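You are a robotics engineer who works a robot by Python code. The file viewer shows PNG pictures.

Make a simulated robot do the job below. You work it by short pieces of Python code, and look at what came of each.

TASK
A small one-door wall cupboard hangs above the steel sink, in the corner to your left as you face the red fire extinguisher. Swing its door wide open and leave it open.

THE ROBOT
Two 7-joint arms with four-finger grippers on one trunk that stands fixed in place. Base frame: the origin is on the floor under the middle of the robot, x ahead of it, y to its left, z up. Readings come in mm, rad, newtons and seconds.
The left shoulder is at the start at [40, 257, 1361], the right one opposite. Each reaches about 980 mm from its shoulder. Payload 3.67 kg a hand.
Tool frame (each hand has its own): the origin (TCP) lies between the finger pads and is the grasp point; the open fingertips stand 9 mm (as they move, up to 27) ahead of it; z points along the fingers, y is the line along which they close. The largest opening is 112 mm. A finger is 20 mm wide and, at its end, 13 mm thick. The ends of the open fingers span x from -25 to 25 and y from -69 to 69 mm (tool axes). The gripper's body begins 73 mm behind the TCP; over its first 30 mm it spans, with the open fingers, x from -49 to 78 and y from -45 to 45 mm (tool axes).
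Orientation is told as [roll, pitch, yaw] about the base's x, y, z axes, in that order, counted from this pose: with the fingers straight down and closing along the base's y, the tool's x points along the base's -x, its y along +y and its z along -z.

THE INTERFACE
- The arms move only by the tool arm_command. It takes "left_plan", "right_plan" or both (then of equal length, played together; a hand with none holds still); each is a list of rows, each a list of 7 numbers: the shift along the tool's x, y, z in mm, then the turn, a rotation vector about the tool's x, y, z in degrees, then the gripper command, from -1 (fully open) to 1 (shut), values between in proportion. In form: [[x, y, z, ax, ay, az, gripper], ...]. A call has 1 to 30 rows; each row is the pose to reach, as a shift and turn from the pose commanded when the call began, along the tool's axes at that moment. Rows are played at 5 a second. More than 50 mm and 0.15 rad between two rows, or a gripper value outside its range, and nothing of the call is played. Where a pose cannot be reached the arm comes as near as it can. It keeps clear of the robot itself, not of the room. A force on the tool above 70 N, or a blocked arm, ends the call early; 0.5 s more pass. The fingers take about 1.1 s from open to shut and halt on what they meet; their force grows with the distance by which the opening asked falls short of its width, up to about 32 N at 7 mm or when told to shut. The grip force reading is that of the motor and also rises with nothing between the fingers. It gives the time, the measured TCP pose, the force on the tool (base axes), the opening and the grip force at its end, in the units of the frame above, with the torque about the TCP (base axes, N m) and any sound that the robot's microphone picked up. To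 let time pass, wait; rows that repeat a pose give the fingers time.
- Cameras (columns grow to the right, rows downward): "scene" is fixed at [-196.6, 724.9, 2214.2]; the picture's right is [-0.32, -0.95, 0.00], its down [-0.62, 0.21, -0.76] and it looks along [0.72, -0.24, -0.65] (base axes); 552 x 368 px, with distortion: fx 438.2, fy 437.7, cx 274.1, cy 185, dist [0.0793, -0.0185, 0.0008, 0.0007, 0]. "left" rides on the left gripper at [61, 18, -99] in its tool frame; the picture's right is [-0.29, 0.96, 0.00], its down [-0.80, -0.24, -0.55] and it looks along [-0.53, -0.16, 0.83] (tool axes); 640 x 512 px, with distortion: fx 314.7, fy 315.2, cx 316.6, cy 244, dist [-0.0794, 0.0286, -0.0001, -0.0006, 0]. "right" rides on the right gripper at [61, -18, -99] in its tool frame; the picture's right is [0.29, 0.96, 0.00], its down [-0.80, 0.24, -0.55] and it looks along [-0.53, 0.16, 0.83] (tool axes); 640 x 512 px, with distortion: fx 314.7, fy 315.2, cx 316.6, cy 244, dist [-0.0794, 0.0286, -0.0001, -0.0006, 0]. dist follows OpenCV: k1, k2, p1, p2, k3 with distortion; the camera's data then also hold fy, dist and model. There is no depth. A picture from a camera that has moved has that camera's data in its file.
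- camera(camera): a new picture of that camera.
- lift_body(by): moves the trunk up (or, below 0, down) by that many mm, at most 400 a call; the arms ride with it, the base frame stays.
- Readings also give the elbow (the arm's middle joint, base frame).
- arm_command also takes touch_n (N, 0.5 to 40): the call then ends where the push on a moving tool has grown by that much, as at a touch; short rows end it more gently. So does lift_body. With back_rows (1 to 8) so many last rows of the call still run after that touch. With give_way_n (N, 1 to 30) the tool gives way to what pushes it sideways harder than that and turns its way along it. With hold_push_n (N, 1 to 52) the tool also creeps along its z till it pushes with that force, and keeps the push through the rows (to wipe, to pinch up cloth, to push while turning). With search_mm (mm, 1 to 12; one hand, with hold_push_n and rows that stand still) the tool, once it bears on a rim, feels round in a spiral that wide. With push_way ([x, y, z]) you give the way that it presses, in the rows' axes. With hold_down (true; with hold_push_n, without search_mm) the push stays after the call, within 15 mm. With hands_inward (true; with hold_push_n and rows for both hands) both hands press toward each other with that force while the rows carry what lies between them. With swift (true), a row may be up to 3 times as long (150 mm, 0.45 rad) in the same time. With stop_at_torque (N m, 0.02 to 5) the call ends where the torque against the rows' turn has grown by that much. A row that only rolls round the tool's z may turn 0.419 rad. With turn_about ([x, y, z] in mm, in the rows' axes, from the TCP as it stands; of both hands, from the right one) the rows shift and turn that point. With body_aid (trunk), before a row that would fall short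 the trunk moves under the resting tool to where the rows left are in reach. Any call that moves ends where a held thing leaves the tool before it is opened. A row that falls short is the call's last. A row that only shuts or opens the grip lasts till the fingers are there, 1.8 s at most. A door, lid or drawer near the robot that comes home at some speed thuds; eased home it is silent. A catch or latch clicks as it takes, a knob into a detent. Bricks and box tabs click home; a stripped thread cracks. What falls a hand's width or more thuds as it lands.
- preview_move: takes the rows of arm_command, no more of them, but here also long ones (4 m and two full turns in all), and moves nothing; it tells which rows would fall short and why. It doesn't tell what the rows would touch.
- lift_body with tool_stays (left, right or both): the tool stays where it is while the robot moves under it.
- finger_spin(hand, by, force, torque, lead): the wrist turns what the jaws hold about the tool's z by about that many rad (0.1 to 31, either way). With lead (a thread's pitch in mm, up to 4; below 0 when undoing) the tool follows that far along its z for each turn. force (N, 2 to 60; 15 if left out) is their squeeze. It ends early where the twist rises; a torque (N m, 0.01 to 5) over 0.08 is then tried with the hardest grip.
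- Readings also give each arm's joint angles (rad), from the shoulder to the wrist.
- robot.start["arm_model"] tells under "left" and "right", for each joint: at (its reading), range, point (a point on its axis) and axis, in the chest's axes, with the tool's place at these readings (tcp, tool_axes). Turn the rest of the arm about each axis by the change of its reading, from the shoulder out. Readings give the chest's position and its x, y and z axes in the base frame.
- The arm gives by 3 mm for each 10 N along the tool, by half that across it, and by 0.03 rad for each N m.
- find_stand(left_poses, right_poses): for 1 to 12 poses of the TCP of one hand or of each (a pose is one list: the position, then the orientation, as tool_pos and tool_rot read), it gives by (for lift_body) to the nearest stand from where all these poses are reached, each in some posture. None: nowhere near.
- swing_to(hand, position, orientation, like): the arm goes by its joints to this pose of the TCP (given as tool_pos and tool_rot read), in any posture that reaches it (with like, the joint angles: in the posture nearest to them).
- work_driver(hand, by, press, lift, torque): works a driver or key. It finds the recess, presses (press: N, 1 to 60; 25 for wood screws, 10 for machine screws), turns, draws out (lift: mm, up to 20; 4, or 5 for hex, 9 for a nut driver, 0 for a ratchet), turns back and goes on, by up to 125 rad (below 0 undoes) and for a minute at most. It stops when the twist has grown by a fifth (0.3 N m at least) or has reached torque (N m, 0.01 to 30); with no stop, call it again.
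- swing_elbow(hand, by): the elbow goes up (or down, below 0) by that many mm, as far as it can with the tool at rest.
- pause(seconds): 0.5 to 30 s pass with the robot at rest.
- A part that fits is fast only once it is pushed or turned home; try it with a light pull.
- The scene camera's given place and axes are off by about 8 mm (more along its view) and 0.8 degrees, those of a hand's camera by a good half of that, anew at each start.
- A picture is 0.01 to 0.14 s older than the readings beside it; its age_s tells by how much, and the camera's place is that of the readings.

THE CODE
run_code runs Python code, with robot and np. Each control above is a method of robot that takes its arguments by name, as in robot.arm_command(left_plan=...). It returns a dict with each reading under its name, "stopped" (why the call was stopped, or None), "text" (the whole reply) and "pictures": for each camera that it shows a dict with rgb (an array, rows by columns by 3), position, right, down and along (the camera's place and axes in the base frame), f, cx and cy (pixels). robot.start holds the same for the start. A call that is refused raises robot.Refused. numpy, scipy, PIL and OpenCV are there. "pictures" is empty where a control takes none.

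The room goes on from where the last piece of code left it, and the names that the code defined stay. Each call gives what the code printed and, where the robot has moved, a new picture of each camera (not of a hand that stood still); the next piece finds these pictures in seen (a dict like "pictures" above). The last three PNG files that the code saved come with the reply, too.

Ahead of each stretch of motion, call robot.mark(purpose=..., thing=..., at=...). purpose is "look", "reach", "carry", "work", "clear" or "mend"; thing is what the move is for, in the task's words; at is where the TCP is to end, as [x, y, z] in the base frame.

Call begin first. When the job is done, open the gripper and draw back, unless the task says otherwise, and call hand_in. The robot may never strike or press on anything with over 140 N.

Request:
begin()

```text
The code runs in /workdir/runs/start0.
t: 0.0
left_tool_pos: [328.8, 485.8, 1614.8]
left_tool_rot: [-0.003, 0.003, -0.001]
left_contact_force: [0.1, 0.1, -0.5]
left_wrist_torque: [0.02, 0.0, 0.0]
left_gripper_width: 112.2
left_gripper_force: 0.1
left_joint angles: [0.339, 2.531, 0.044, 1.475, 2.52, -2.012, -0.021]
left_elbow: [-24.7, 456.5, 1645.0]
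right_tool_pos: [345.6, 69.1, 1616.1]
right_tool_rot: [0.0, 0.0, 0.0]
right_contact_force: [-0.3, 0.8, -0.6]
right_wrist_torque: [0.0, 0.0, -0.01]
right_gripper_width: 112.1
right_gripper_force: 0.1
right_joint angles: [2.505, 0.138, -1.464, 1.236, -0.696, 2.009, -1.784]
right_elbow: [248.5, -271.9, 1645.3]
trunk travel left (down, up): [-481.0, 33.0]
chest position: [2.8, 2.9, 1359.6]
chest axes: [[1.0, -0.0002, -0.0028], [0.0002, 1.0, -0.0019], [0.0028, 0.0019, 1.0]]
at 0 s; pictures: scene, right, left
```

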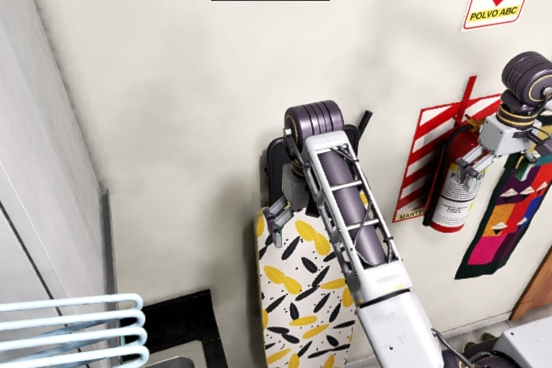

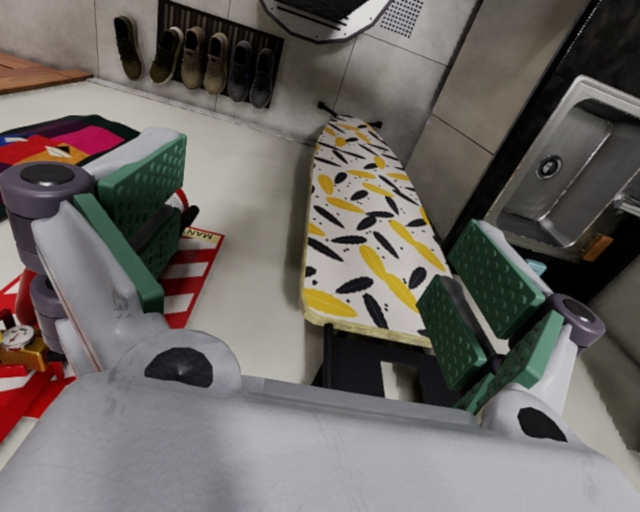

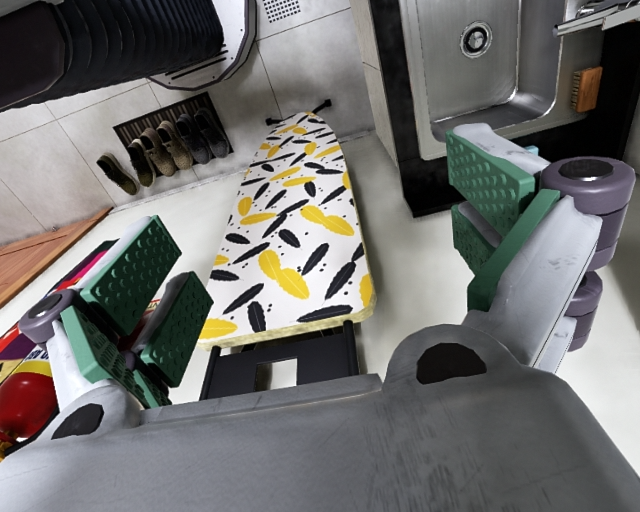

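```python
from PIL import Image
import cv2, json
st=robot.start
print({k:v for k,v in st.items() if k not in('pictures','text')})
for k,p in st['pictures'].items():
    print(k,{a:b for a,b in p.items() if a!='rgb'})
    im=Image.fromarray(p['rgb']); im.resize((im.width*(3 if k=='scene' else 2),im.height*(3 if k=='scene' else 2)),Image.LANCZOS).save(f'{k}0.png')
```

```text
{'stopped': None, 't': 0.0, 'left_tool_pos': [328.8, 485.8, 1614.8], 'left_tool_rot': [-0.003, 0.003, -0.001], 'left_contact_force': [0.1, 0.1, -0.5], 'left_wrist_torque': [0.02, 0.0, 0.0], 'left_gripper_width': 112.2, 'left_gripper_force': 0.1, 'left_joint angles': [0.339, 2.531, 0.044, 1.475, 2.52, -2.012, -0.021], 'left_elbow': [-24.7, 456.5, 1645.0], 'right_tool_pos': [345.6, 69.1, 1616.1], 'right_tool_rot': [0.0, 0.0, 0.0], 'right_contact_force': [-0.3, 0.8, -0.6], 'right_wrist_torque': [0.0, 0.0, -0.01], 'right_gripper_width': 112.1, 'right_gripper_force': 0.1, 'right_joint angles': [2.505, 0.138, -1.464, 1.236, -0.696, 2.009, -1.784], 'right_elbow': [248.5, -271.9, 1645.3], 'trunk travel left (down, up)': [-481.0, 33.0], 'chest position': [2.8, 2.9, 1359.6], 'chest axes': [[1.0, -0.0002, -0.0028], [0.0002, 1.0, -0.0019], [0.0028, 0.0019, 1.0]], 'arm_model': {'left': {'at': [0.33894, 2.53073, 0.04451, 1.4748, 2.52078, -2.01202, -0.02042], 'range': [[-1.15192, 2.96706], [-0.40143, 2.56563], [-2.56563, 2.56563], [0.03491, 2.51327], [-2.86234, 2.86234], [-2.00713, 2.00713], [-3.00197, 3.00197]], 'point': [[36.3, 178.4, 1.4], [36.3, 253.9, 1.5], [7.3, 314.2, 83.0], [-30.1, 453.7, 284.8], [73.5, 474.6, 363.7], [318.6, 479.4, 480.8], [318.9, 479.5, 425.8]], 'axis': [[0.0, -1.0, -0.0019], [0.9422, -0.0006, 0.3351], [0.2745, -0.572, -0.7729], [0.2339, 0.8194, -0.5234], [-0.9021, -0.0179, -0.4312], [0.0207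, -0.9998, -0.0018], [-0.0046, -0.0019, 1.0]], 'slides': [False, False, False, False, False, False, False], 'tcp': [319.6, 479.9, 259.3], 'tool_axes': [[-1.0, -0.0003, -0.0046], [-0.0003, 1.0, 0.0019], [0.0046, 0.0019, -1.0]]}, 'right': {'at': [2.50472, 0.1384, -1.46468, 1.23552, -0.69674, 2.00887, -1.78303], 'range': [[-1.15192, 2.96706], [-0.40143, 2.56563], [-2.56563, 2.56563], [0.03491, 2.51327], [-2.86234, 2.86234], [-2.00713, 2.00713], [-3.00197, 3.00197]], 'point': [[36.3, -183.7, 0.7], [36.3, -259.2, 0.5], [98.1, -273.9, 84.6], [242.4, -276.4, 286.5], [284.5, -178.1, 363.7], [335.9, 62.0, 479.9], [336.2, 62.2, 424.9]], 'axis': [[0.0, -1.0, -0.0019], [0.8056, 0.0012, -0.5924], [0.5868, -0.1395, 0.7976], [-0.8097, -0.106, 0.5772], [0.1892, 0.8839, 0.4278], [-0.9775, 0.2111, -0.0038], [0.0046, 0.0031, -1.0]], 'slides': [False, False, False, False, False, False, False], 'tcp': [336.9, 62.7, 258.4], 'tool_axes': [[-1.0, 0.0004, -0.0046], [0.0004, 1.0, 0.0031], [0.0046, 0.0031, -1.0]]}}}
scene {'position': array([-196.6,  724.9, 2214.2]), 'right': array([-0.3159, -0.9488,  0.    ]), 'down': array([-0.6166,  0.2053, -0.76  ]), 'along': array([ 0.7211, -0.2401, -0.6499]), 'f': 438.2, 'cx': 274.1, 'cy': 185.0, 'fy': 437.7, 'dist': array([ 0.0793, -0.0185,  0.0008,  0.0007,  0.    ]), 'model': 'radial', 'age_s': 0.05}
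right {'position': array([ 285. ,   49.4, 1717.2]), 'right': array([-2.876e-01,  9.578e-01, -9.000e-04]), 'down': array([0.7978, 0.2401, 0.5531]), 'along': array([ 0.5299,  0.1584, -0.8331]), 'f': 314.7, 'cx': 316.6, 'cy': 244.0, 'fy': 315.2, 'dist': array([-0.0794,  0.0286, -0.0001, -0.0006,  0.    ]), 'model': 'radial', 'age_s': 0.042}
left {'position': array([ 267.4,  503.2, 1715.3]), 'right': array([ 0.2879,  0.9576, -0.0022]), 'down': array([ 0.7973, -0.2383,  0.5546]), 'along': array([ 0.5306, -0.1614, -0.8321]), 'f': 314.7, 'cx': 316.6, 'cy': 244.0, 'fy': 315.2, 'dist': array([-0.0794,  0.0286, -0.0001, -0.0006,  0.    ]), 'model': 'radial', 'age_s': 0.042}
at 0 s; pictures: scene0.png, right0.png, left0.png
```

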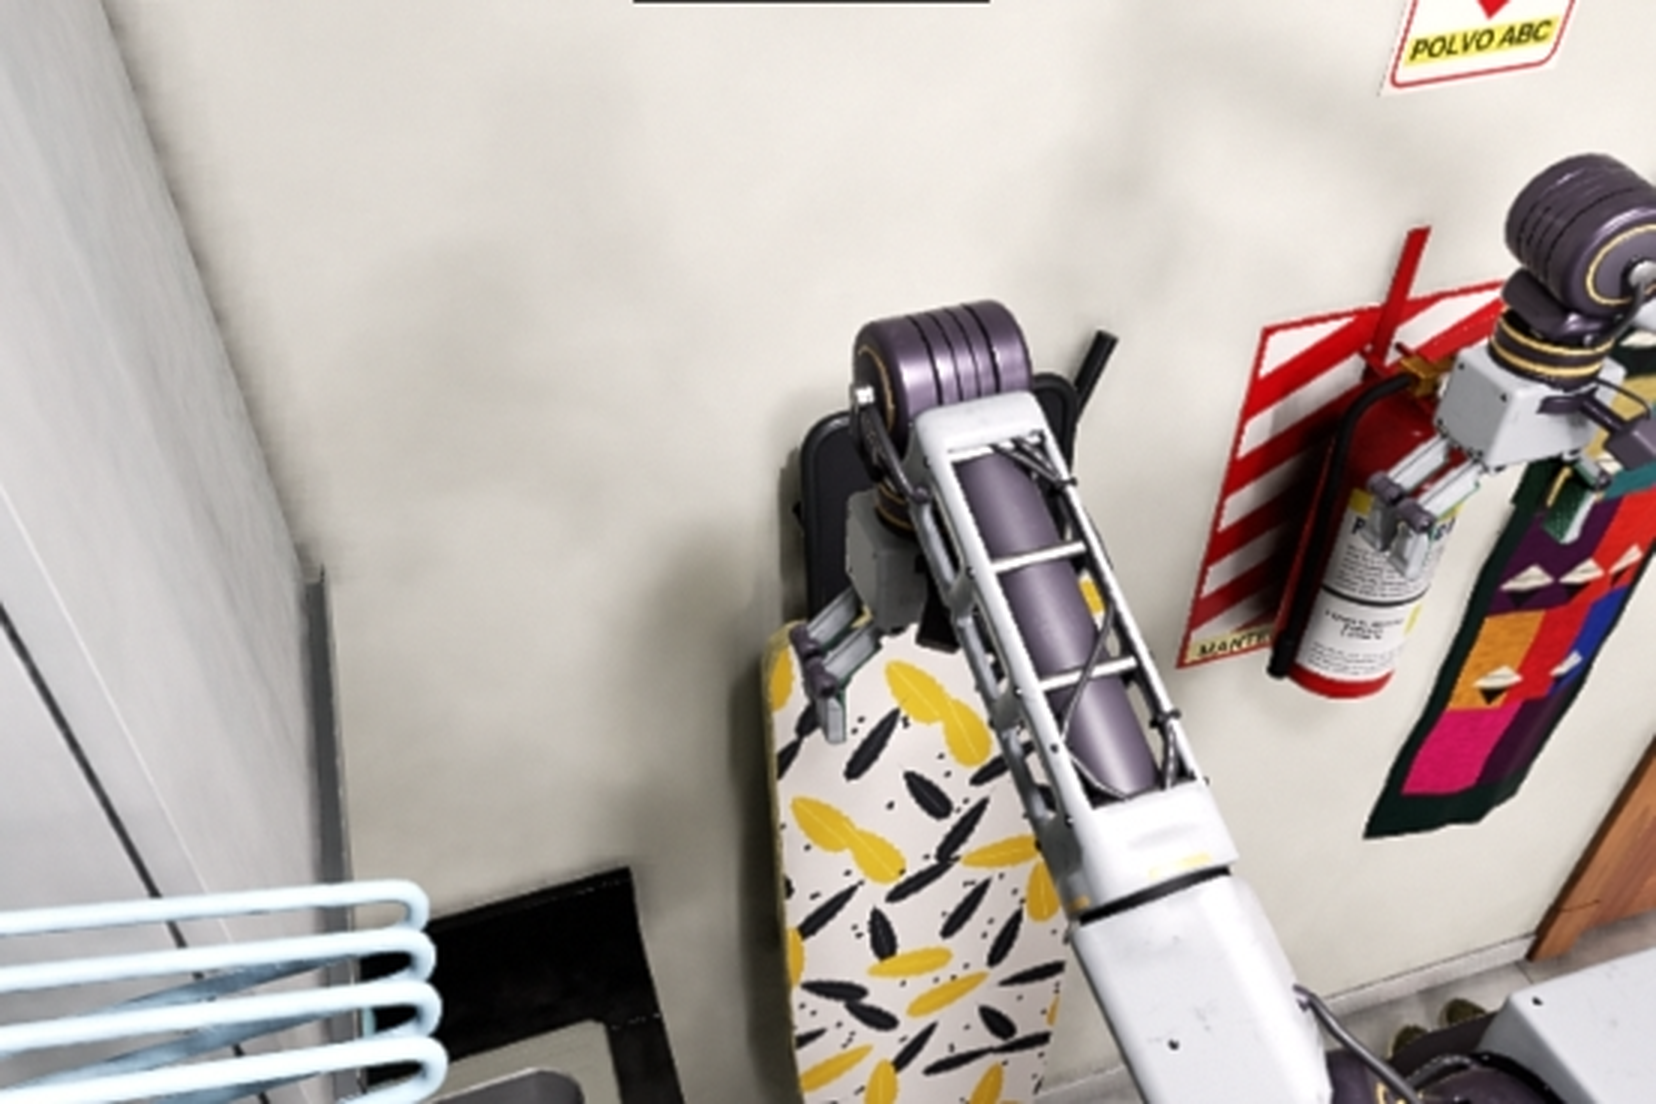

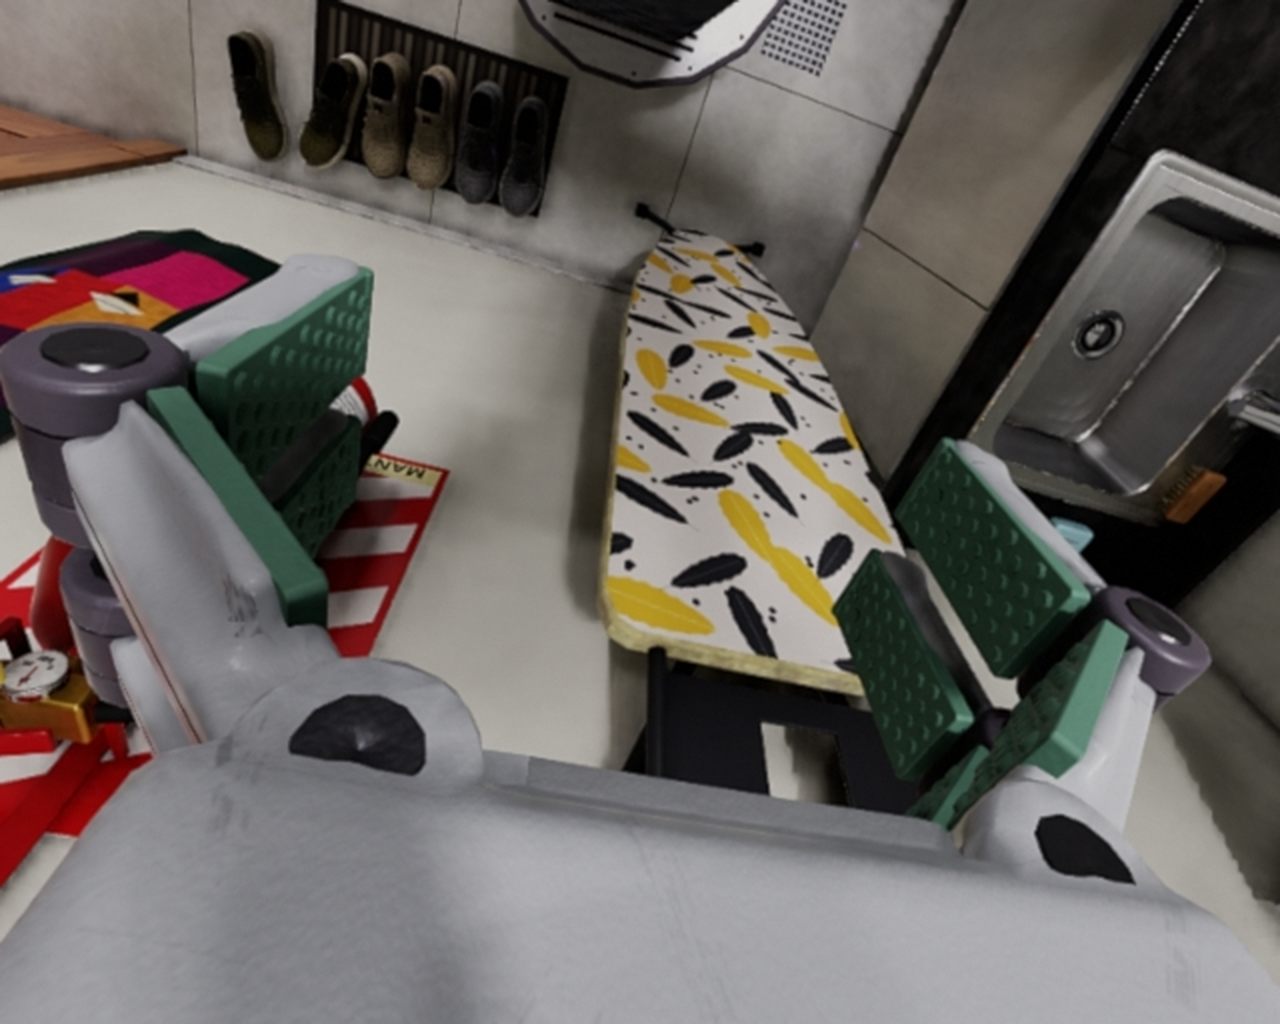

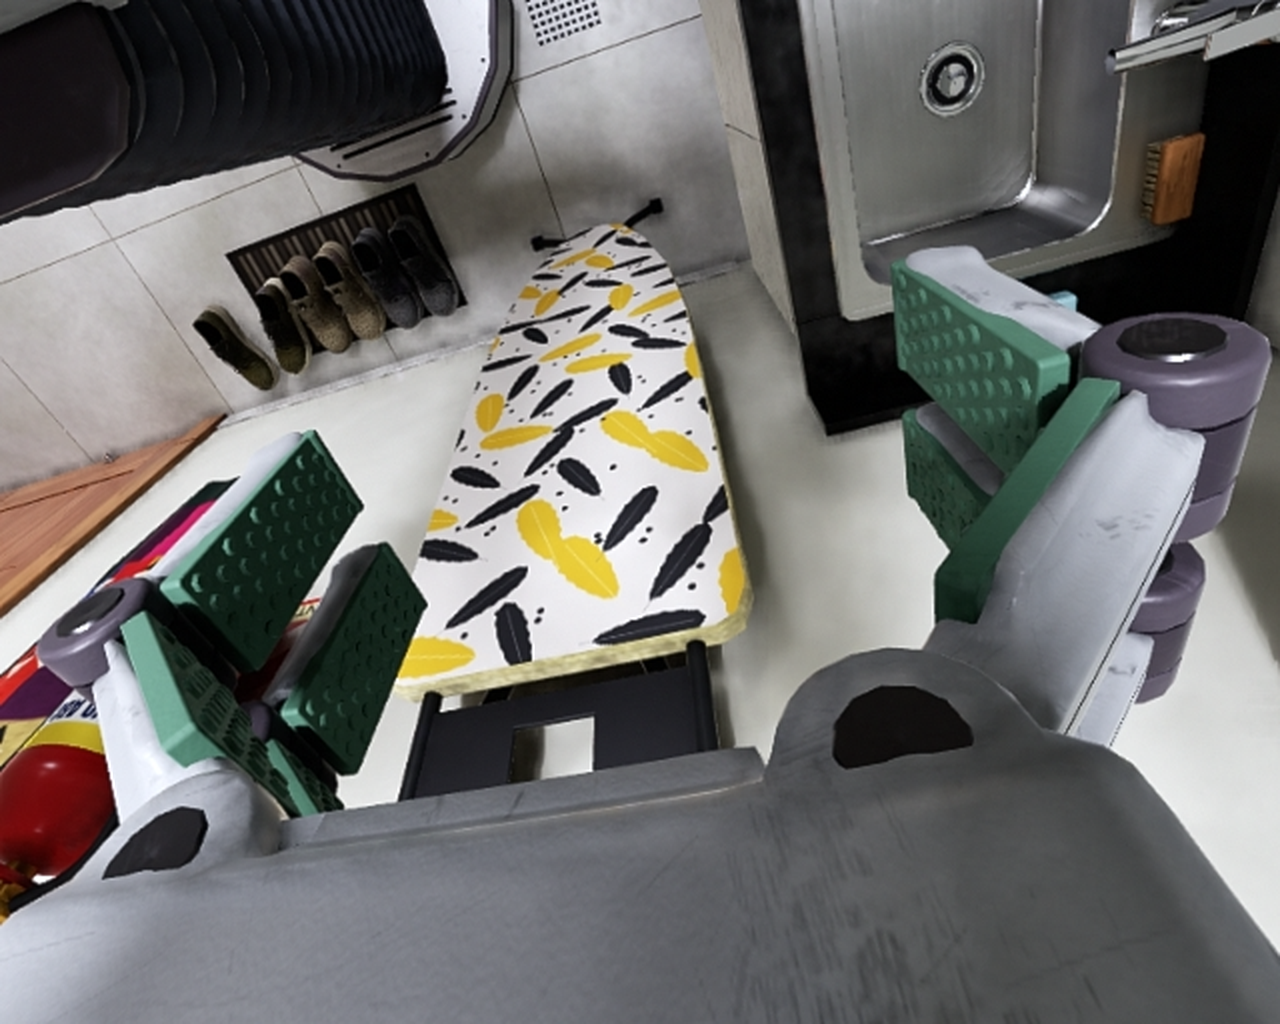

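```python
from scipy.spatial.transform import Rotation as Rot
np.set_printoptions(precision=3,suppress=True,linewidth=150)
def ray(p,u,v):
    K=np.array([[p['f'],0,p['cx']],[0,p['fy'],p['cy']],[0,0,1.]])
    n=cv2.undistortPointsIter(np.array([[[u,v]]],float),K,np.array(p['dist']),None,None,(3,50,1e-9))[0,0]
    d=n[0]*np.array(p['right'])+n[1]*np.array(p['down'])+np.array(p['along'])
    return np.array(p['position'],float),d/np.linalg.norm(d)
def proj(p,X):
    K=np.array([[p['f'],0,p['cx']],[0,p['fy'],p['cy']],[0,0,1.]])
    X=np.atleast_2d(np.array(X,float))-np.array(p['position'])
    C=X@np.array([p['right'],p['down'],p['along']]).T
    return cv2.projectPoints(C,np.zeros(3),np.zeros(3),K,np.array(p['dist']))[0][:,0]
def tri(*obs):
    A=np.zeros((3,3));b=np.zeros(3);rs=[]
    for p,u,v in obs:
        o,d=ray(p,u,v);M=np.eye(3)-np.outer(d,d);A+=M;b+=M@o;rs.append((o,M))
    X=np.linalg.solve(A,b)
    return X,[round(float(np.linalg.norm(M@(X-o))),1) for o,M in rs]
def hit(p,u,v,ax,val):
    o,d=ray(p,u,v);return o+d*(val-o[ax])/d[ax]
def crop(p,box,s,name,gamma=1.0):
    a=p['rgb']
    if gamma!=1.0: a=(255*(a/255.)**gamma).astype(np.uint8)
    im=Image.fromarray(a).crop(box); im.resize((int(im.width*s),int(im.height*s)),Image.BICUBIC).save(name)
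S,L,Rr=st['pictures']['scene'],st['pictures']['left'],st['pictures']['right']
def q(u,v,s): return ((u+.5)/s-.5,(v+.5)/s-.5)
print('counter corner',tri((S,*q(628,868,3)),(L,*q(828,435,2))))
print('sign corner',tri((S,*q(1178,667,3)),(Rr,*q(448,470,2))))
print('sink corner',tri((S,*q(605,1022,3)),(L,*q(845,320,2))))
print('drain',tri((Rr,*q(1098,334,2)),(L,*q(952,78,2))))
print('brush',tri((Rr,*q(1198,495,2)),(L,*q(1178,178,2))))
print('tap',tri((Rr,*q(1232,400,2)),(L,*q(1112,62,2))))
crop(S,(0,120,200,368),5,'c.png')
```

```text
counter corner (array([761.277, 644.303, 932.898]), [3.0, 3.0])
sign corner (array([ 756.274,  -55.386, 1046.303]), [3.2, 3.2])
sink corner (array([631.63 , 706.008, 849.36 ]), [1.1, 1.1])
drain (array([392.296, 939.21 , 676.227]), [4.6, 4.6])
brush (array([ 554.197, 1132.066,  874.33 ]), [2.8, 2.8])
tap (array([ 395.287, 1022.481,  895.385]), [0.1, 0.1])
at 0 s; pictures: c.png
```

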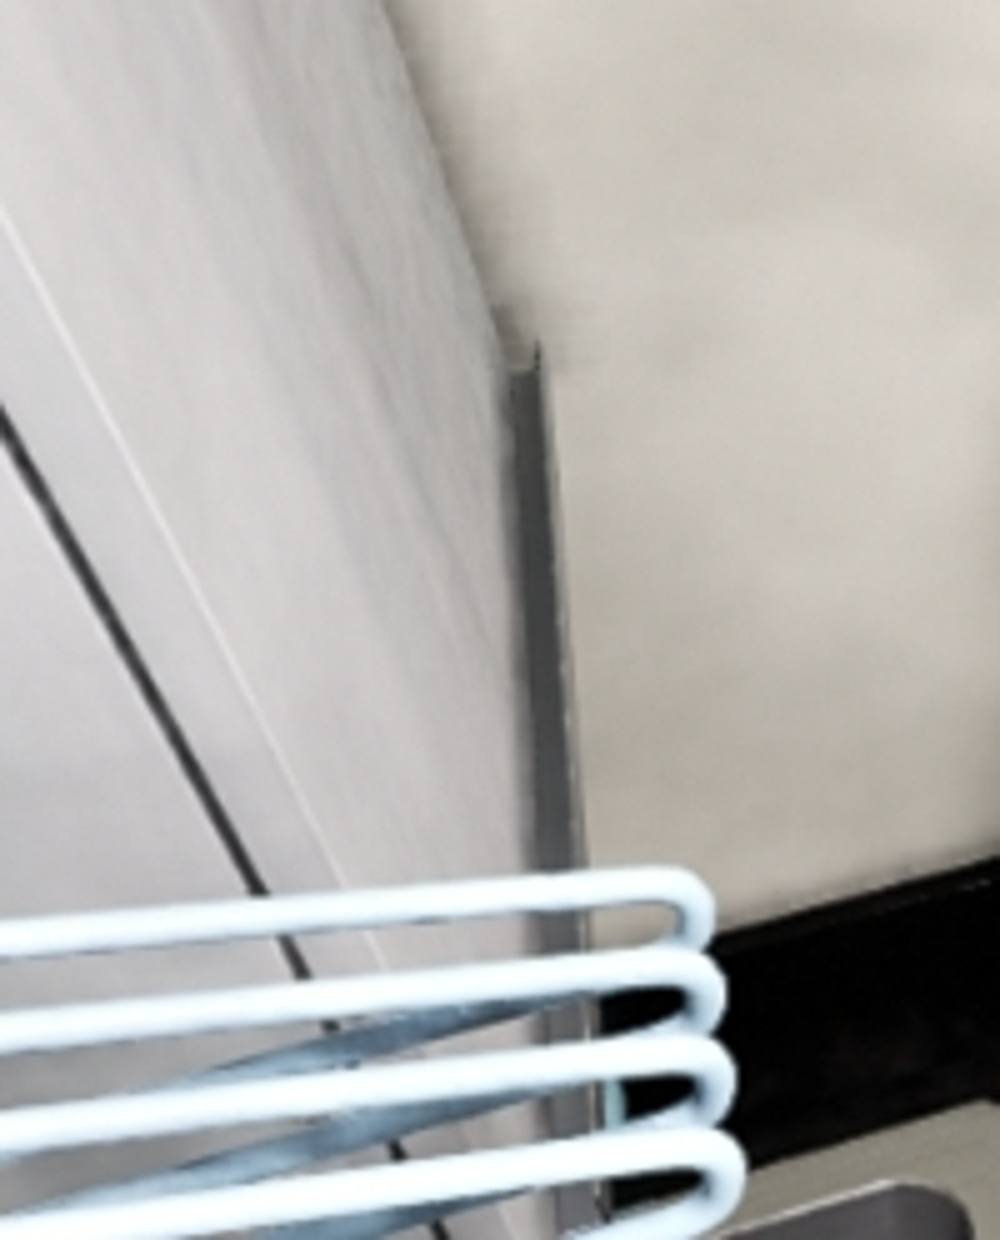

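```python
def c5(u,v): return ((u+.5)/5-.5,120+(v+.5)/5-.5)
for xw in (760,740):
  print('xw',xw)
  for nm,uv in [('door far edge top',q(100,10,3)),('door far edge',c5(385,0)),('door far bottom',c5(510,372)),('lip top',c5(538,342)),('lip bottom',c5(538,372))]:
    print(nm,hit(S,*uv,0,xw))
for yy in (880,890,900):
  print(yy)
  for nm,uv in [('white edge',c5(0,205)),('white edge2',c5(385,970)),('white edge3',c5(520,1235)),('strip inner',c5(556,1235)),('strip inner',c5(530,860)),('strip inner',c5(510,372))]:
    print(nm,hit(S,*uv,1,yy))
for nm,uv in [('gap',c5(0,410)),('gap2',c5(440,1235))]:
    print(nm,hit(S,*uv,0,200),hit(S,*uv,0,150),hit(S,*uv,0,100))
for nm,uv in [('hang',c5(705,900)),('hang',c5(740,1170)),('hang',c5(0,940))]:
    o,d=ray(S,*uv);print(nm,d,[o+d*t for t in (200,300,400,500)])
```

```text
xw 760
door far edge top [ 760.     879.349 1926.136]
door far edge [ 760.     876.467 1673.735]
door far bottom [ 760.     878.507 1448.991]
lip top [ 760.     861.078 1464.835]
lip bottom [ 760.     865.654 1445.342]
xw 740
door far edge top [ 740.     876.12  1932.159]
door far edge [ 740.     873.298 1685.034]
door far bottom [ 740.     875.295 1464.989]
lip top [ 740.     858.23  1480.502]
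lip bottom [ 740.     862.711 1461.416]
880
white edge [ 251.416  880.    1926.582]
white edge2 [ 248.305  880.    1648.666]
white edge3 [ 252.486  880.    1486.712]
strip inner [ 283.648  880.    1429.159]
strip inner [ 440.553  880.    1449.095]
strip inner [ 769.3    880.    1441.552]
890
white edge [ 280.301  890.    1908.038]
white edge2 [ 276.99   890.    1612.203]
white edge3 [ 281.441  890.    1439.808]
strip inner [ 314.612  890.    1378.544]
strip inner [ 481.634  890.    1399.765]
strip inner [ 831.576  890.    1391.736]
900
white edge [ 309.187  900.    1889.494]
white edge2 [ 305.675  900.    1575.74 ]
white edge3 [ 310.395  900.    1392.903]
strip inner [ 345.576  900.    1327.928]
strip inner [ 522.714  900.    1350.435]
strip inner [ 893.852  900.    1341.919]
gap [ 200.     879.198 1912.649] [ 150.     859.745 1950.666] [ 100.     840.293 1988.683]
gap2 [ 200.     881.001 1584.357] [ 150.     861.321 1663.763] [ 100.     841.641 1743.168]
hang [ 0.61   0.092 -0.787] [array([ -74.509,  743.25 , 2056.856]), array([ -13.463,  752.425, 1978.185]), array([  47.582,  761.6  , 1899.513]), array([ 108.628,  770.775, 1820.841])]
hang [ 0.522  0.097 -0.847] [array([ -92.22 ,  744.257, 2044.7  ]), array([ -40.03 ,  753.936, 1959.951]), array([  12.16 ,  763.614, 1875.201]), array([  64.35 ,  773.293, 1790.451])]
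hang [ 0.621  0.327 -0.713] [array([ -72.428,  790.217, 2071.669]), array([ -10.342,  822.875, 2000.404]), array([  51.744,  855.534, 1929.138]), array([ 113.83 ,  888.192, 1857.873])]
at 0 s; pictures: none, as the robot has not moved
```

```python
R0=np.diag([-1.,1,-1])
def Rm(rpy): return Rot.from_euler('xyz',rpy).as_matrix()@R0
def rpy(R): return Rot.from_matrix(R@R0.T).as_euler('xyz')
am=st['arm_model']['left']
def fk(qs,chest=None,axes=None):
    chest=np.array(st['chest position'] if chest is None else chest);A=np.array(st['chest axes'] if axes is None else axes).T
    R=np.eye(3);t=np.zeros(3);pts=[]
    for i in range(7):
        p=np.array(am['point'][i]);a=np.array(am['axis'][i]);a=a/np.linalg.norm(a)
        pts.append(chest+A@(R@p+t))
        Ri=Rot.from_rotvec(a*(qs[i]-am['at'][i])).as_matrix()
        t=t+R@(p-Ri@p);R=R@Ri
    return chest+A@(R@np.array(am['tcp'])+t),A@R@np.array(am['tool_axes']).T,np.array(pts)
print(fk(st['left_joint angles']))
def rows_from(P0,Rc,poses,g):
    out=[]
    for i,(P,R) in enumerate(poses):
        gi=g[i] if hasattr(g,'__len__') else g
        out.append([*map(float,Rc.T@(np.array(P)-P0)),*map(float,np.degrees(Rot.from_matrix(Rc.T@R).as_rotvec())),float(gi)])
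    return out
def line(P0,Ra,P1,Rb,n,ease=True):
    rv=Rot.from_matrix(Ra.T@Rb).as_rotvec();o=[]
    for i in range(1,n+1):
        s=i/n
        if ease: s=0.5*s+0.5*(0.5-0.5*np.cos(np.pi*s))
        o.append((np.array(P0)+(np.array(P1)-np.array(P0))*s,Ra@Rot.from_rotvec(rv*s).as_matrix()))
    return o
P0=np.array(st['left_tool_pos']);Rc=Rm(st['left_tool_rot'])
P1=np.array([270,660,1450.]);R1=Rm([np.pi/2,0,0])
rows=rows_from(P0,Rc,line(P0,Rc,P1,R1,15),-1)
print(robot.preview_move(left_plan=rows)['text'])
for nm,uv in [('rest top',q(1040,378,3)),('rest top l',q(830,415,3)),('leg',q(1105,335,3))]:
    print(nm,hit(S,*uv,0,700),hit(S,*uv,0,745))
print('board corner',tri((S,*q(775,635,3)),(L,*q(745,630,2))))
print('board corner2',tri((Rr,*q(612,640,2)),(L,*q(400,695,2))))
```

```text
(array([ 323.172,  483.457, 1616.998]), array([[-1.   , -0.   ,  0.001],
       [-0.   ,  1.   ,  0.001],
       [-0.001,  0.001, -1.   ]]), array([[  39.14 ,  181.295, 1360.559],
       [  39.155,  256.796, 1360.516],
       [  10.385,  317.233, 1441.996],
       [ -26.443,  457.083, 1643.661],
       [  77.405,  478.138, 1722.193],
       [ 322.878,  483.186, 1838.501],
       [ 323.003,  483.229, 1783.5  ]]))
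every row is in reach
rest top [ 700.     220.139 1562.224] [ 745.     194.805 1529.501]
rest top l [ 700.     420.25  1565.601] [ 745.     404.959 1533.048]
leg [ 700.     160.466 1595.16 ] [ 745.     132.137 1564.091]
board corner (array([ 694.722,  477.809, 1320.789]), [1.5, 1.5])
board corner2 (array([ 675.913,  147.921, 1337.629]), [4.5, 4.5])
at 0 s; pictures: scene
```

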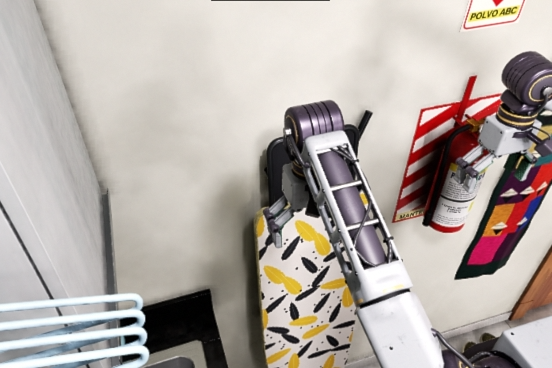

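```python
P1=np.array([300,660,1450.]);R1=Rm([np.pi/2,0,0])
rows=rows_from(P0,Rc,line(P0,Rc,P1,R1,15),-1)
robot.mark(purpose='reach',thing='handle of the wall cupboard door',at=P1.tolist())
r=robot.arm_command(left_plan=rows)
print(r['text'])
A1=robot.camera(camera='left')['pictures']['left']
crop(A1,(0,0,640,512),2,'a1.png')
```

```text
t: 4.3
left_tool_pos: [297.3, 659.6, 1453.5]
left_tool_rot: [1.573, -0.004, 0.001]
left_contact_force: [0.3, 0.3, 0.3]
left_wrist_torque: [-0.01, -0.01, -0.02]
left_gripper_width: 112.2
left_gripper_force: 0.0
left_joint angles: [0.604, 2.412, -0.597, 2.431, 0.682, -1.806, 0.384]
left_elbow: [-81.1, 502.0, 1582.1]
right_tool_pos: [345.5, 68.9, 1615.9]
right_tool_rot: [-0.002, 0.0, 0.0]
right_contact_force: [0.1, 0.0, 0.1]
right_wrist_torque: [0.0, -0.03, -0.01]
right_gripper_width: 112.1
right_gripper_force: 0.0
right_joint angles: [2.505, 0.138, -1.464, 1.236, -0.696, 2.011, -1.784]
right_elbow: [248.5, -271.9, 1645.3]
left joints allow a turn about the tool's z of: [3.491, -2.967]
trunk travel left (down, up): [-481.0, 33.0]
chest position: [2.3, 3.0, 1359.5]
chest axes: [[1.0, 0.0, -0.0024], [0.0, 1.0, -0.0019], [0.0024, 0.0019, 1.0]]
at 4 s; pictures: scene, left, a1.png
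```

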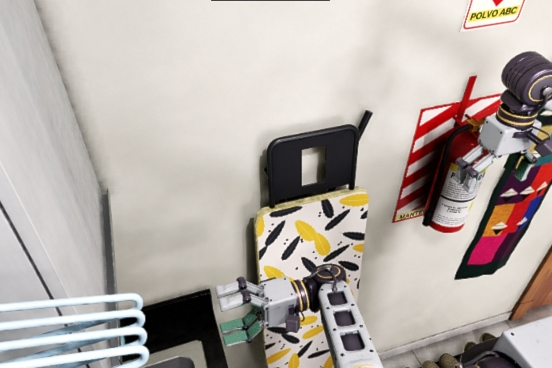

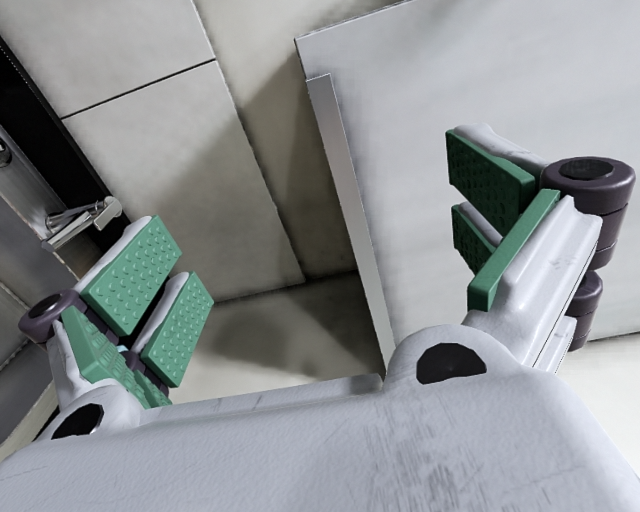

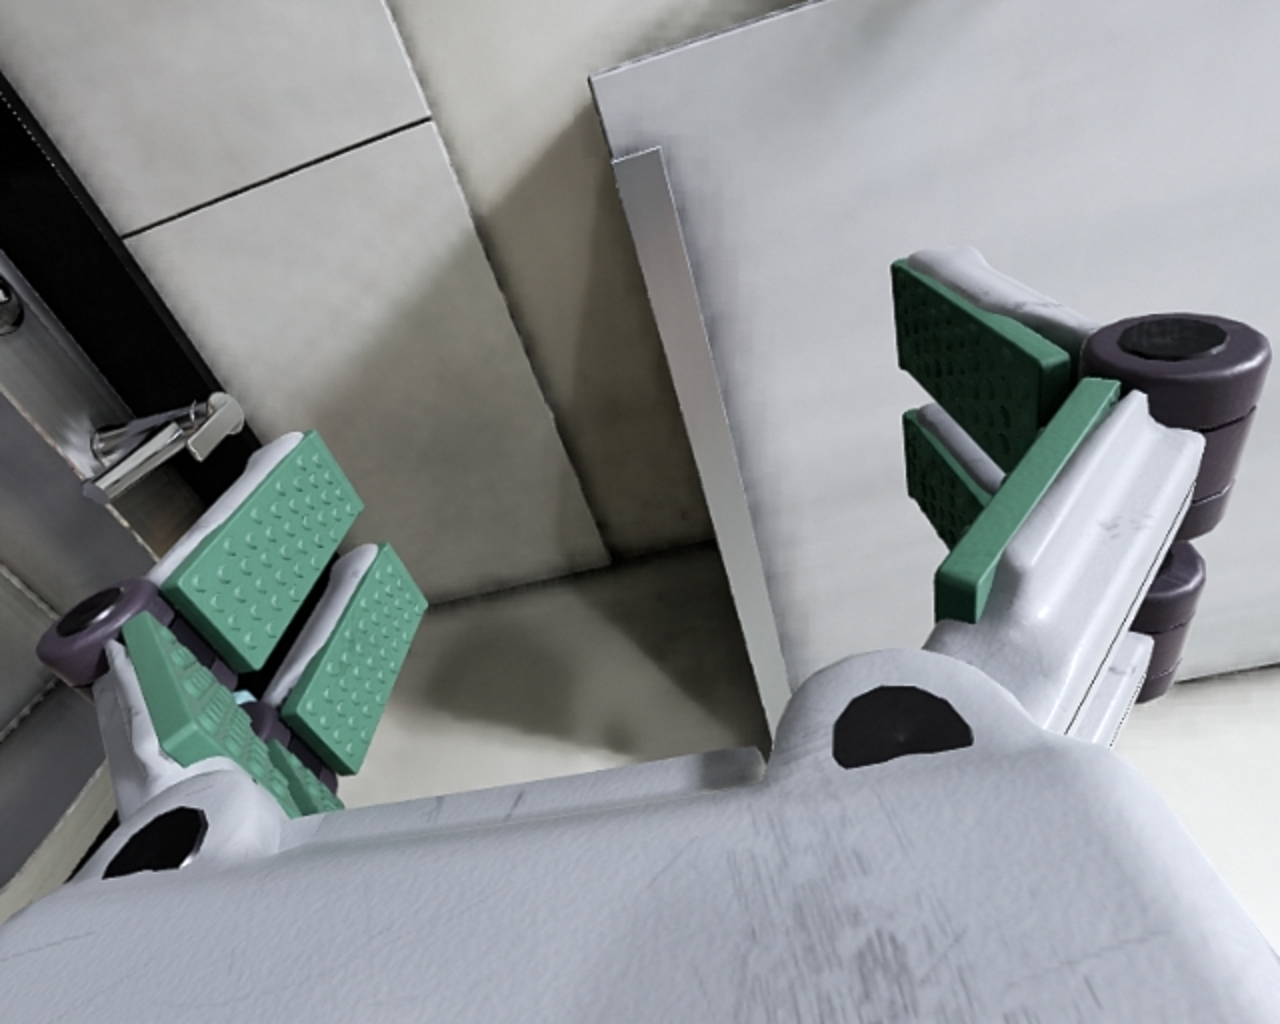

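```python
print({a:b for a,b in A1.items() if a!='rgb'})
def avg(cam,n=6):
    ps=[robot.camera(camera=cam)['pictures'][cam] for _ in range(n)]
    p=dict(ps[-1]);p['rgb']=np.mean([x['rgb'] for x in ps],0).round().astype(np.uint8);return p
S1=robot.camera(camera='scene')['pictures']['scene']
crop(A1,(270,0,430,130),8,'a.png')
crop(S1,(80,165,140,225),16,'b.png')
crop(S1,(70,280,160,368),12,'c.png')
for nm,uv,y in [('door corner',q(592,78,2),877),('door edge',q(830,0,2),877),('lip bl',q(613,161,2),857),('lip tl',q(660,148,2),857),('lip br',q(772,745,2),857),('lip tr',q(790,690,2),857),('far edge',q(1170,682,2),877),('far edge',q(1279,665,2),877)]:
    print(nm,hit(A1,*uv,1,y))
```

```text
{'position': array([ 235.9,  559.8, 1470.8]), 'right': array([ 0.284, -0.003,  0.959]), 'down': array([ 0.798, -0.553, -0.238]), 'along': array([ 0.531,  0.833, -0.155]), 'f': 314.7, 'cx': 316.6, 'cy': 244.0, 'fy': 315.2, 'dist': array([-0.079,  0.029, -0.   , -0.001,  0.   ]), 'model': 'radial', 'age_s': 0.042}
door corner [ 229.501  877.    1454.833]
door edge [ 230.046  877.    1557.756]
lip bl [ 261.829  857.    1454.713]
lip tl [ 262.629  857.    1475.341]
lip br [ 691.177  857.    1451.681]
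lip tr [ 627.551  857.    1475.119]
far edge [ 743.488  877.    1776.621]
far edge [ 748.366  877.    1859.781]
at 4 s; pictures: a.png, b.png, c.png
```

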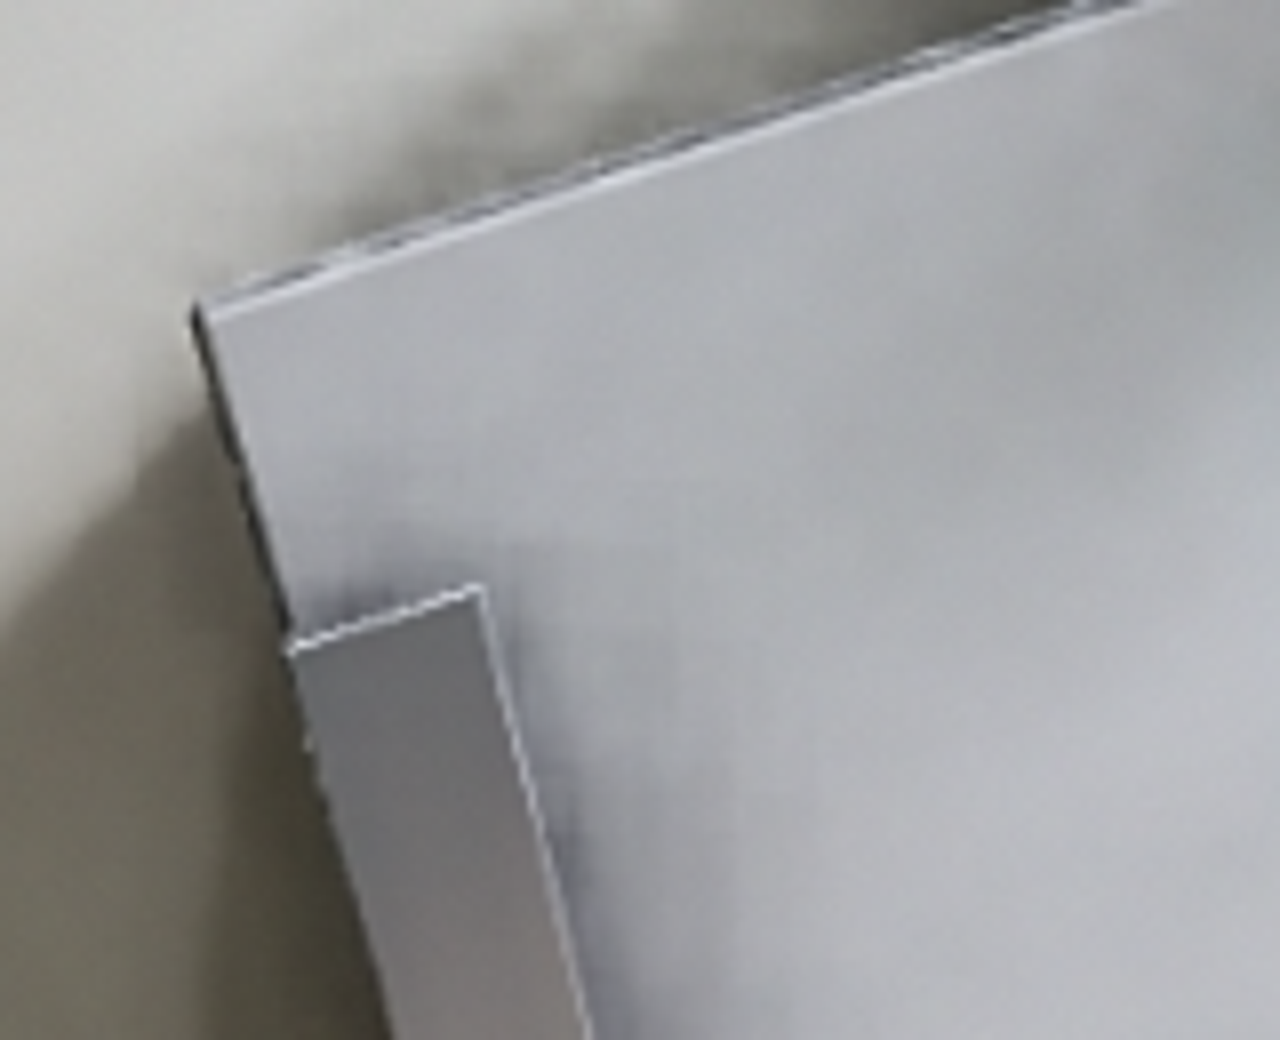

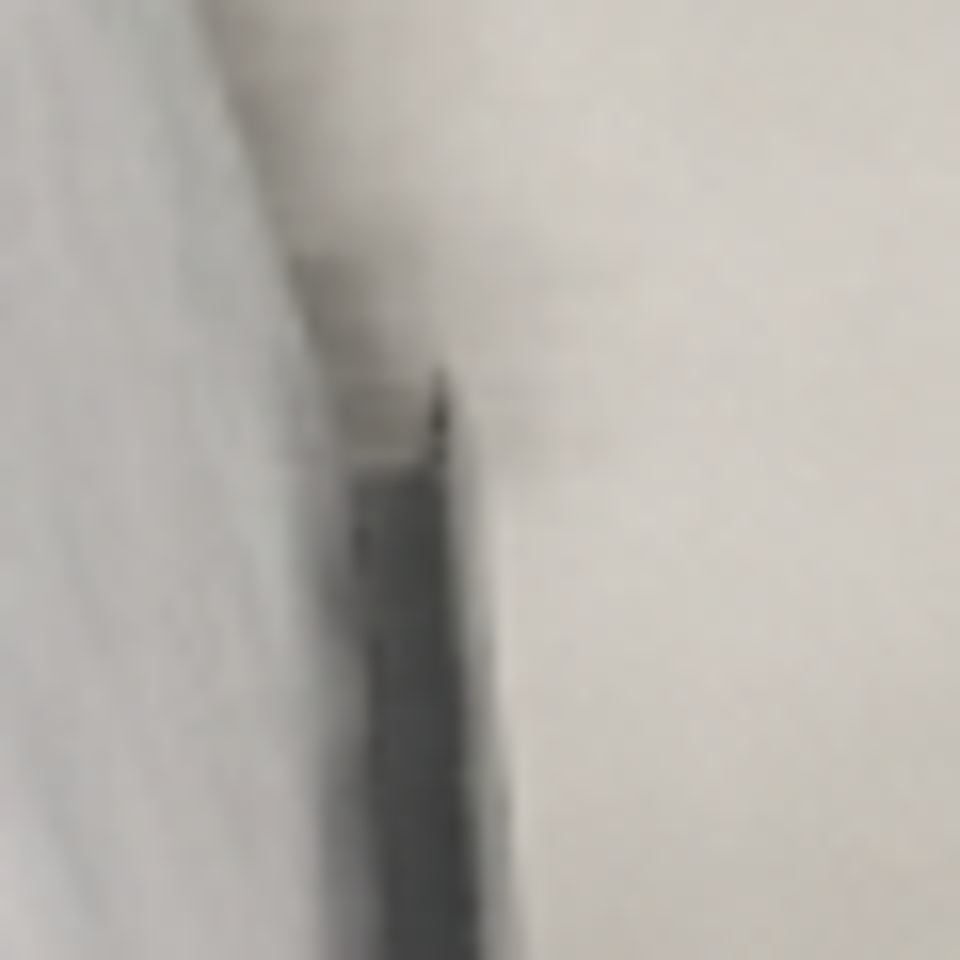

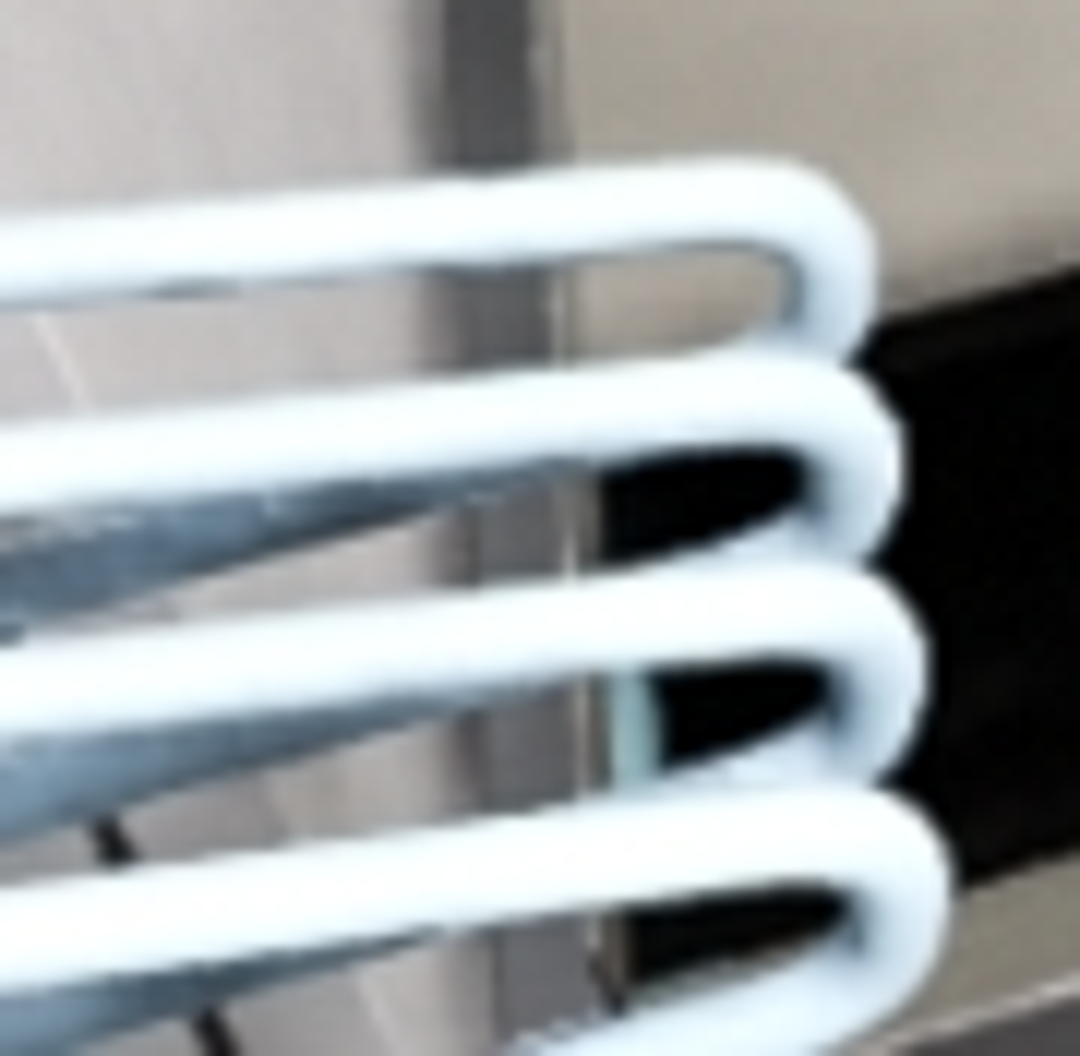

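```python
Pc=P1.copy();Rc=R1.copy()
def Rz(a): return Rot.from_euler('z',a,degrees=True).as_matrix()
def arc(P,R,H,angs): 
    H=np.array([H[0],H[1],P[2]]);return [(H+Rz(-a)@(P-H),Rz(-a)@R) for a in angs]
lo,hi=np.array(am['range']).T
def ik(q0,P,R):
    qq=np.array(q0,float)
    for it in range(60):
        p,Rq,_=fk(qq);e=np.r_[(P-p)/300,Rot.from_matrix(R@Rq.T).as_rotvec()]
        if np.linalg.norm(e)<1e-4:break
        J=np.zeros((6,7))
        for j in range(7):
            d=qq.copy();d[j]+=1e-5;p2,R2,_=fk(d);J[:,j]=np.r_[(p2-p)/300,Rot.from_matrix(R2@Rq.T).as_rotvec()]/1e-5
        dq=J.T@np.linalg.solve(J@J.T+1e-4*np.eye(6),e);dq*=min(1,0.1/np.abs(dq).max())
        qq=np.clip(qq+dq,lo,hi)
    return qq,np.linalg.norm(e)
for gx in (500,540,600):
    G=np.array([gx,845,1465.])
    poses=[(G-[0,60,0],R1),(G,R1)]+arc(G,R1,(235,885),range(5,111,5))
    print(gx,robot.preview_move(left_plan=rows_from(Pc,Rc,poses,-0.2))['text'])
    qq=r['left_joint angles']
    for i,(P,R) in enumerate(poses):
        qq,e=ik(qq,P,R)
        if i%3==1: print('  ',(i-1)*5,P.round(),qq.round(2),fk(qq)[2][3].round(),round(e,3))
```

```text
500 left hand would fall short: row 16, 17, 18, 19, 20 (row 16: joint 2, 4 at its end (1 is at the shoulder); short by 12.0 mm and 0.035 rad; another posture of the arm reaches the last pose; with body_aid the robot looks for a place from which the rows are in reach)
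   0 [ 500.  845. 1465.] [-0.22  2.1  -0.02  1.48  0.53 -1.48  0.19] [ 109.  561. 1525.] 0.0
   15 [ 481.  778. 1465.] [ 0.25  2.1  -0.36  1.86  0.44 -1.39  0.2 ] [  28.  566. 1530.] 0.0
   30 [ 444.  718. 1465.] [ 0.58  2.28 -0.65  2.16  0.4  -1.16  0.29] [ -57.  536. 1554.] 0.0
   45 [ 394.  669. 1465.] [ 0.87  2.51 -0.89  2.39  0.29 -0.82  0.36] [-153.  484. 1551.] 0.0
   60 [ 333.  636. 1465.] [ 1.56  2.57 -1.21  2.49  0.69 -0.49 -0.45] [-239.  474. 1374.] 0.055
   75 [ 265.  619. 1465.] [ 2.66  2.57 -1.45  2.44  1.47 -1.14 -1.65] [ -92.  475. 1116.] 0.093
   90 [ 195.  620. 1465.] [ 2.97  2.56 -1.34  2.25  1.77 -1.58 -1.86] [ -16.  477. 1090.] 0.0
   105 [ 128.  639. 1465.] [ 2.95  2.44 -1.22  1.98  2.05 -1.82 -1.94] [ -20.  506. 1118.] 0.0
540 left hand would fall short: row 13, 14, 15, 16, 17, 18, 19, 20, 21, 22 (row 13: joint 2, 4 at its end (1 is at the shoulder); short by 4.0 mm and 0.0 rad; another posture of the arm reaches the last pose; with body_aid the robot looks for a place from which the rows are in reach)
   0 [ 540.  845. 1465.] [-0.43  2.16  0.12  1.34  0.59 -1.45  0.2 ] [ 151.  547. 1527.] 0.0
   15 [ 519.  767. 1465.] [ 0.04  2.05 -0.14  1.77  0.44 -1.43  0.18] [  65.  570. 1521.] 0.0
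   30 [ 479.  698. 1465.] [ 0.48  2.18 -0.51  2.12  0.41 -1.25  0.24] [ -22.  555. 1540.] 0.0
   45 [ 422.  641. 1465.] [ 0.8   2.43 -0.78  2.39  0.34 -0.93  0.32] [-125.  504. 1551.] 0.0
   60 [ 353.  601. 1465.] [ 1.42  2.57 -1.12  2.51  0.52 -0.55 -0.17] [-234.  473. 1417.] 0.076
   75 [ 275.  580. 1465.] [ 2.64  2.57 -1.46  2.51  1.42 -1.12 -1.54] [ -98.  475. 1119.] 0.077
   90 [ 195.  580. 1465.] [ 2.97  2.57 -1.32  2.37  1.79 -1.58 -1.78] [ -17.  474. 1088.] 0.051
   105 [ 117.  601. 1465.] [ 2.95  2.49 -1.17  2.09  2.1  -1.82 -1.87] [ -23.  494. 1107.] 0.0
600 left hand would fall short: row 13, 14, 15, 16, 17, 18, 19, 20, 21, 22, 23, 24 (row 13: joint 4 at its end (1 is at the shoulder); short by 21.0 mm and 0.052 rad; another posture of the arm reaches the last pose; with body_aid the robot looks for a place from which the rows are in reach)
   0 [ 600.  845. 1465.] [-0.72  2.28  0.28  1.08  0.69 -1.37  0.19] [ 217.  518. 1518.] 0.0
   15 [ 577.  752. 1465.] [-0.29  2.13  0.12  1.62  0.51 -1.42  0.22] [ 125.  552. 1534.] 0.0
   30 [ 531.  668. 1465.] [ 0.23  2.04 -0.21  2.03  0.4  -1.37  0.17] [  35.  573. 1516.] 0.0
   45 [ 465.  599. 1465.] [ 0.68  2.27 -0.6   2.38  0.4  -1.12  0.26] [ -73.  538. 1542.] 0.0
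   60 [ 383.  549. 1465.] [ 1.17  2.57 -0.93  2.51  0.4  -0.68  0.16] [-212.  470. 1488.] 0.266
   75 [ 291.  522. 1465.] [ 2.4   2.57 -1.39  2.51  1.38 -0.95 -1.33] [-152.  475. 1160.] 0.254
   90 [ 195.  520. 1465.] [ 2.97  2.57 -1.29  2.51  1.82 -1.58 -1.67] [ -18.  474. 1088.] 0.092
   105 [ 102.  543. 1465.] [ 2.96  2.54 -1.1   2.24  2.19 -1.82 -1.75] [ -24.  478. 1093.] 0.0
at 4 s; pictures: scene
```

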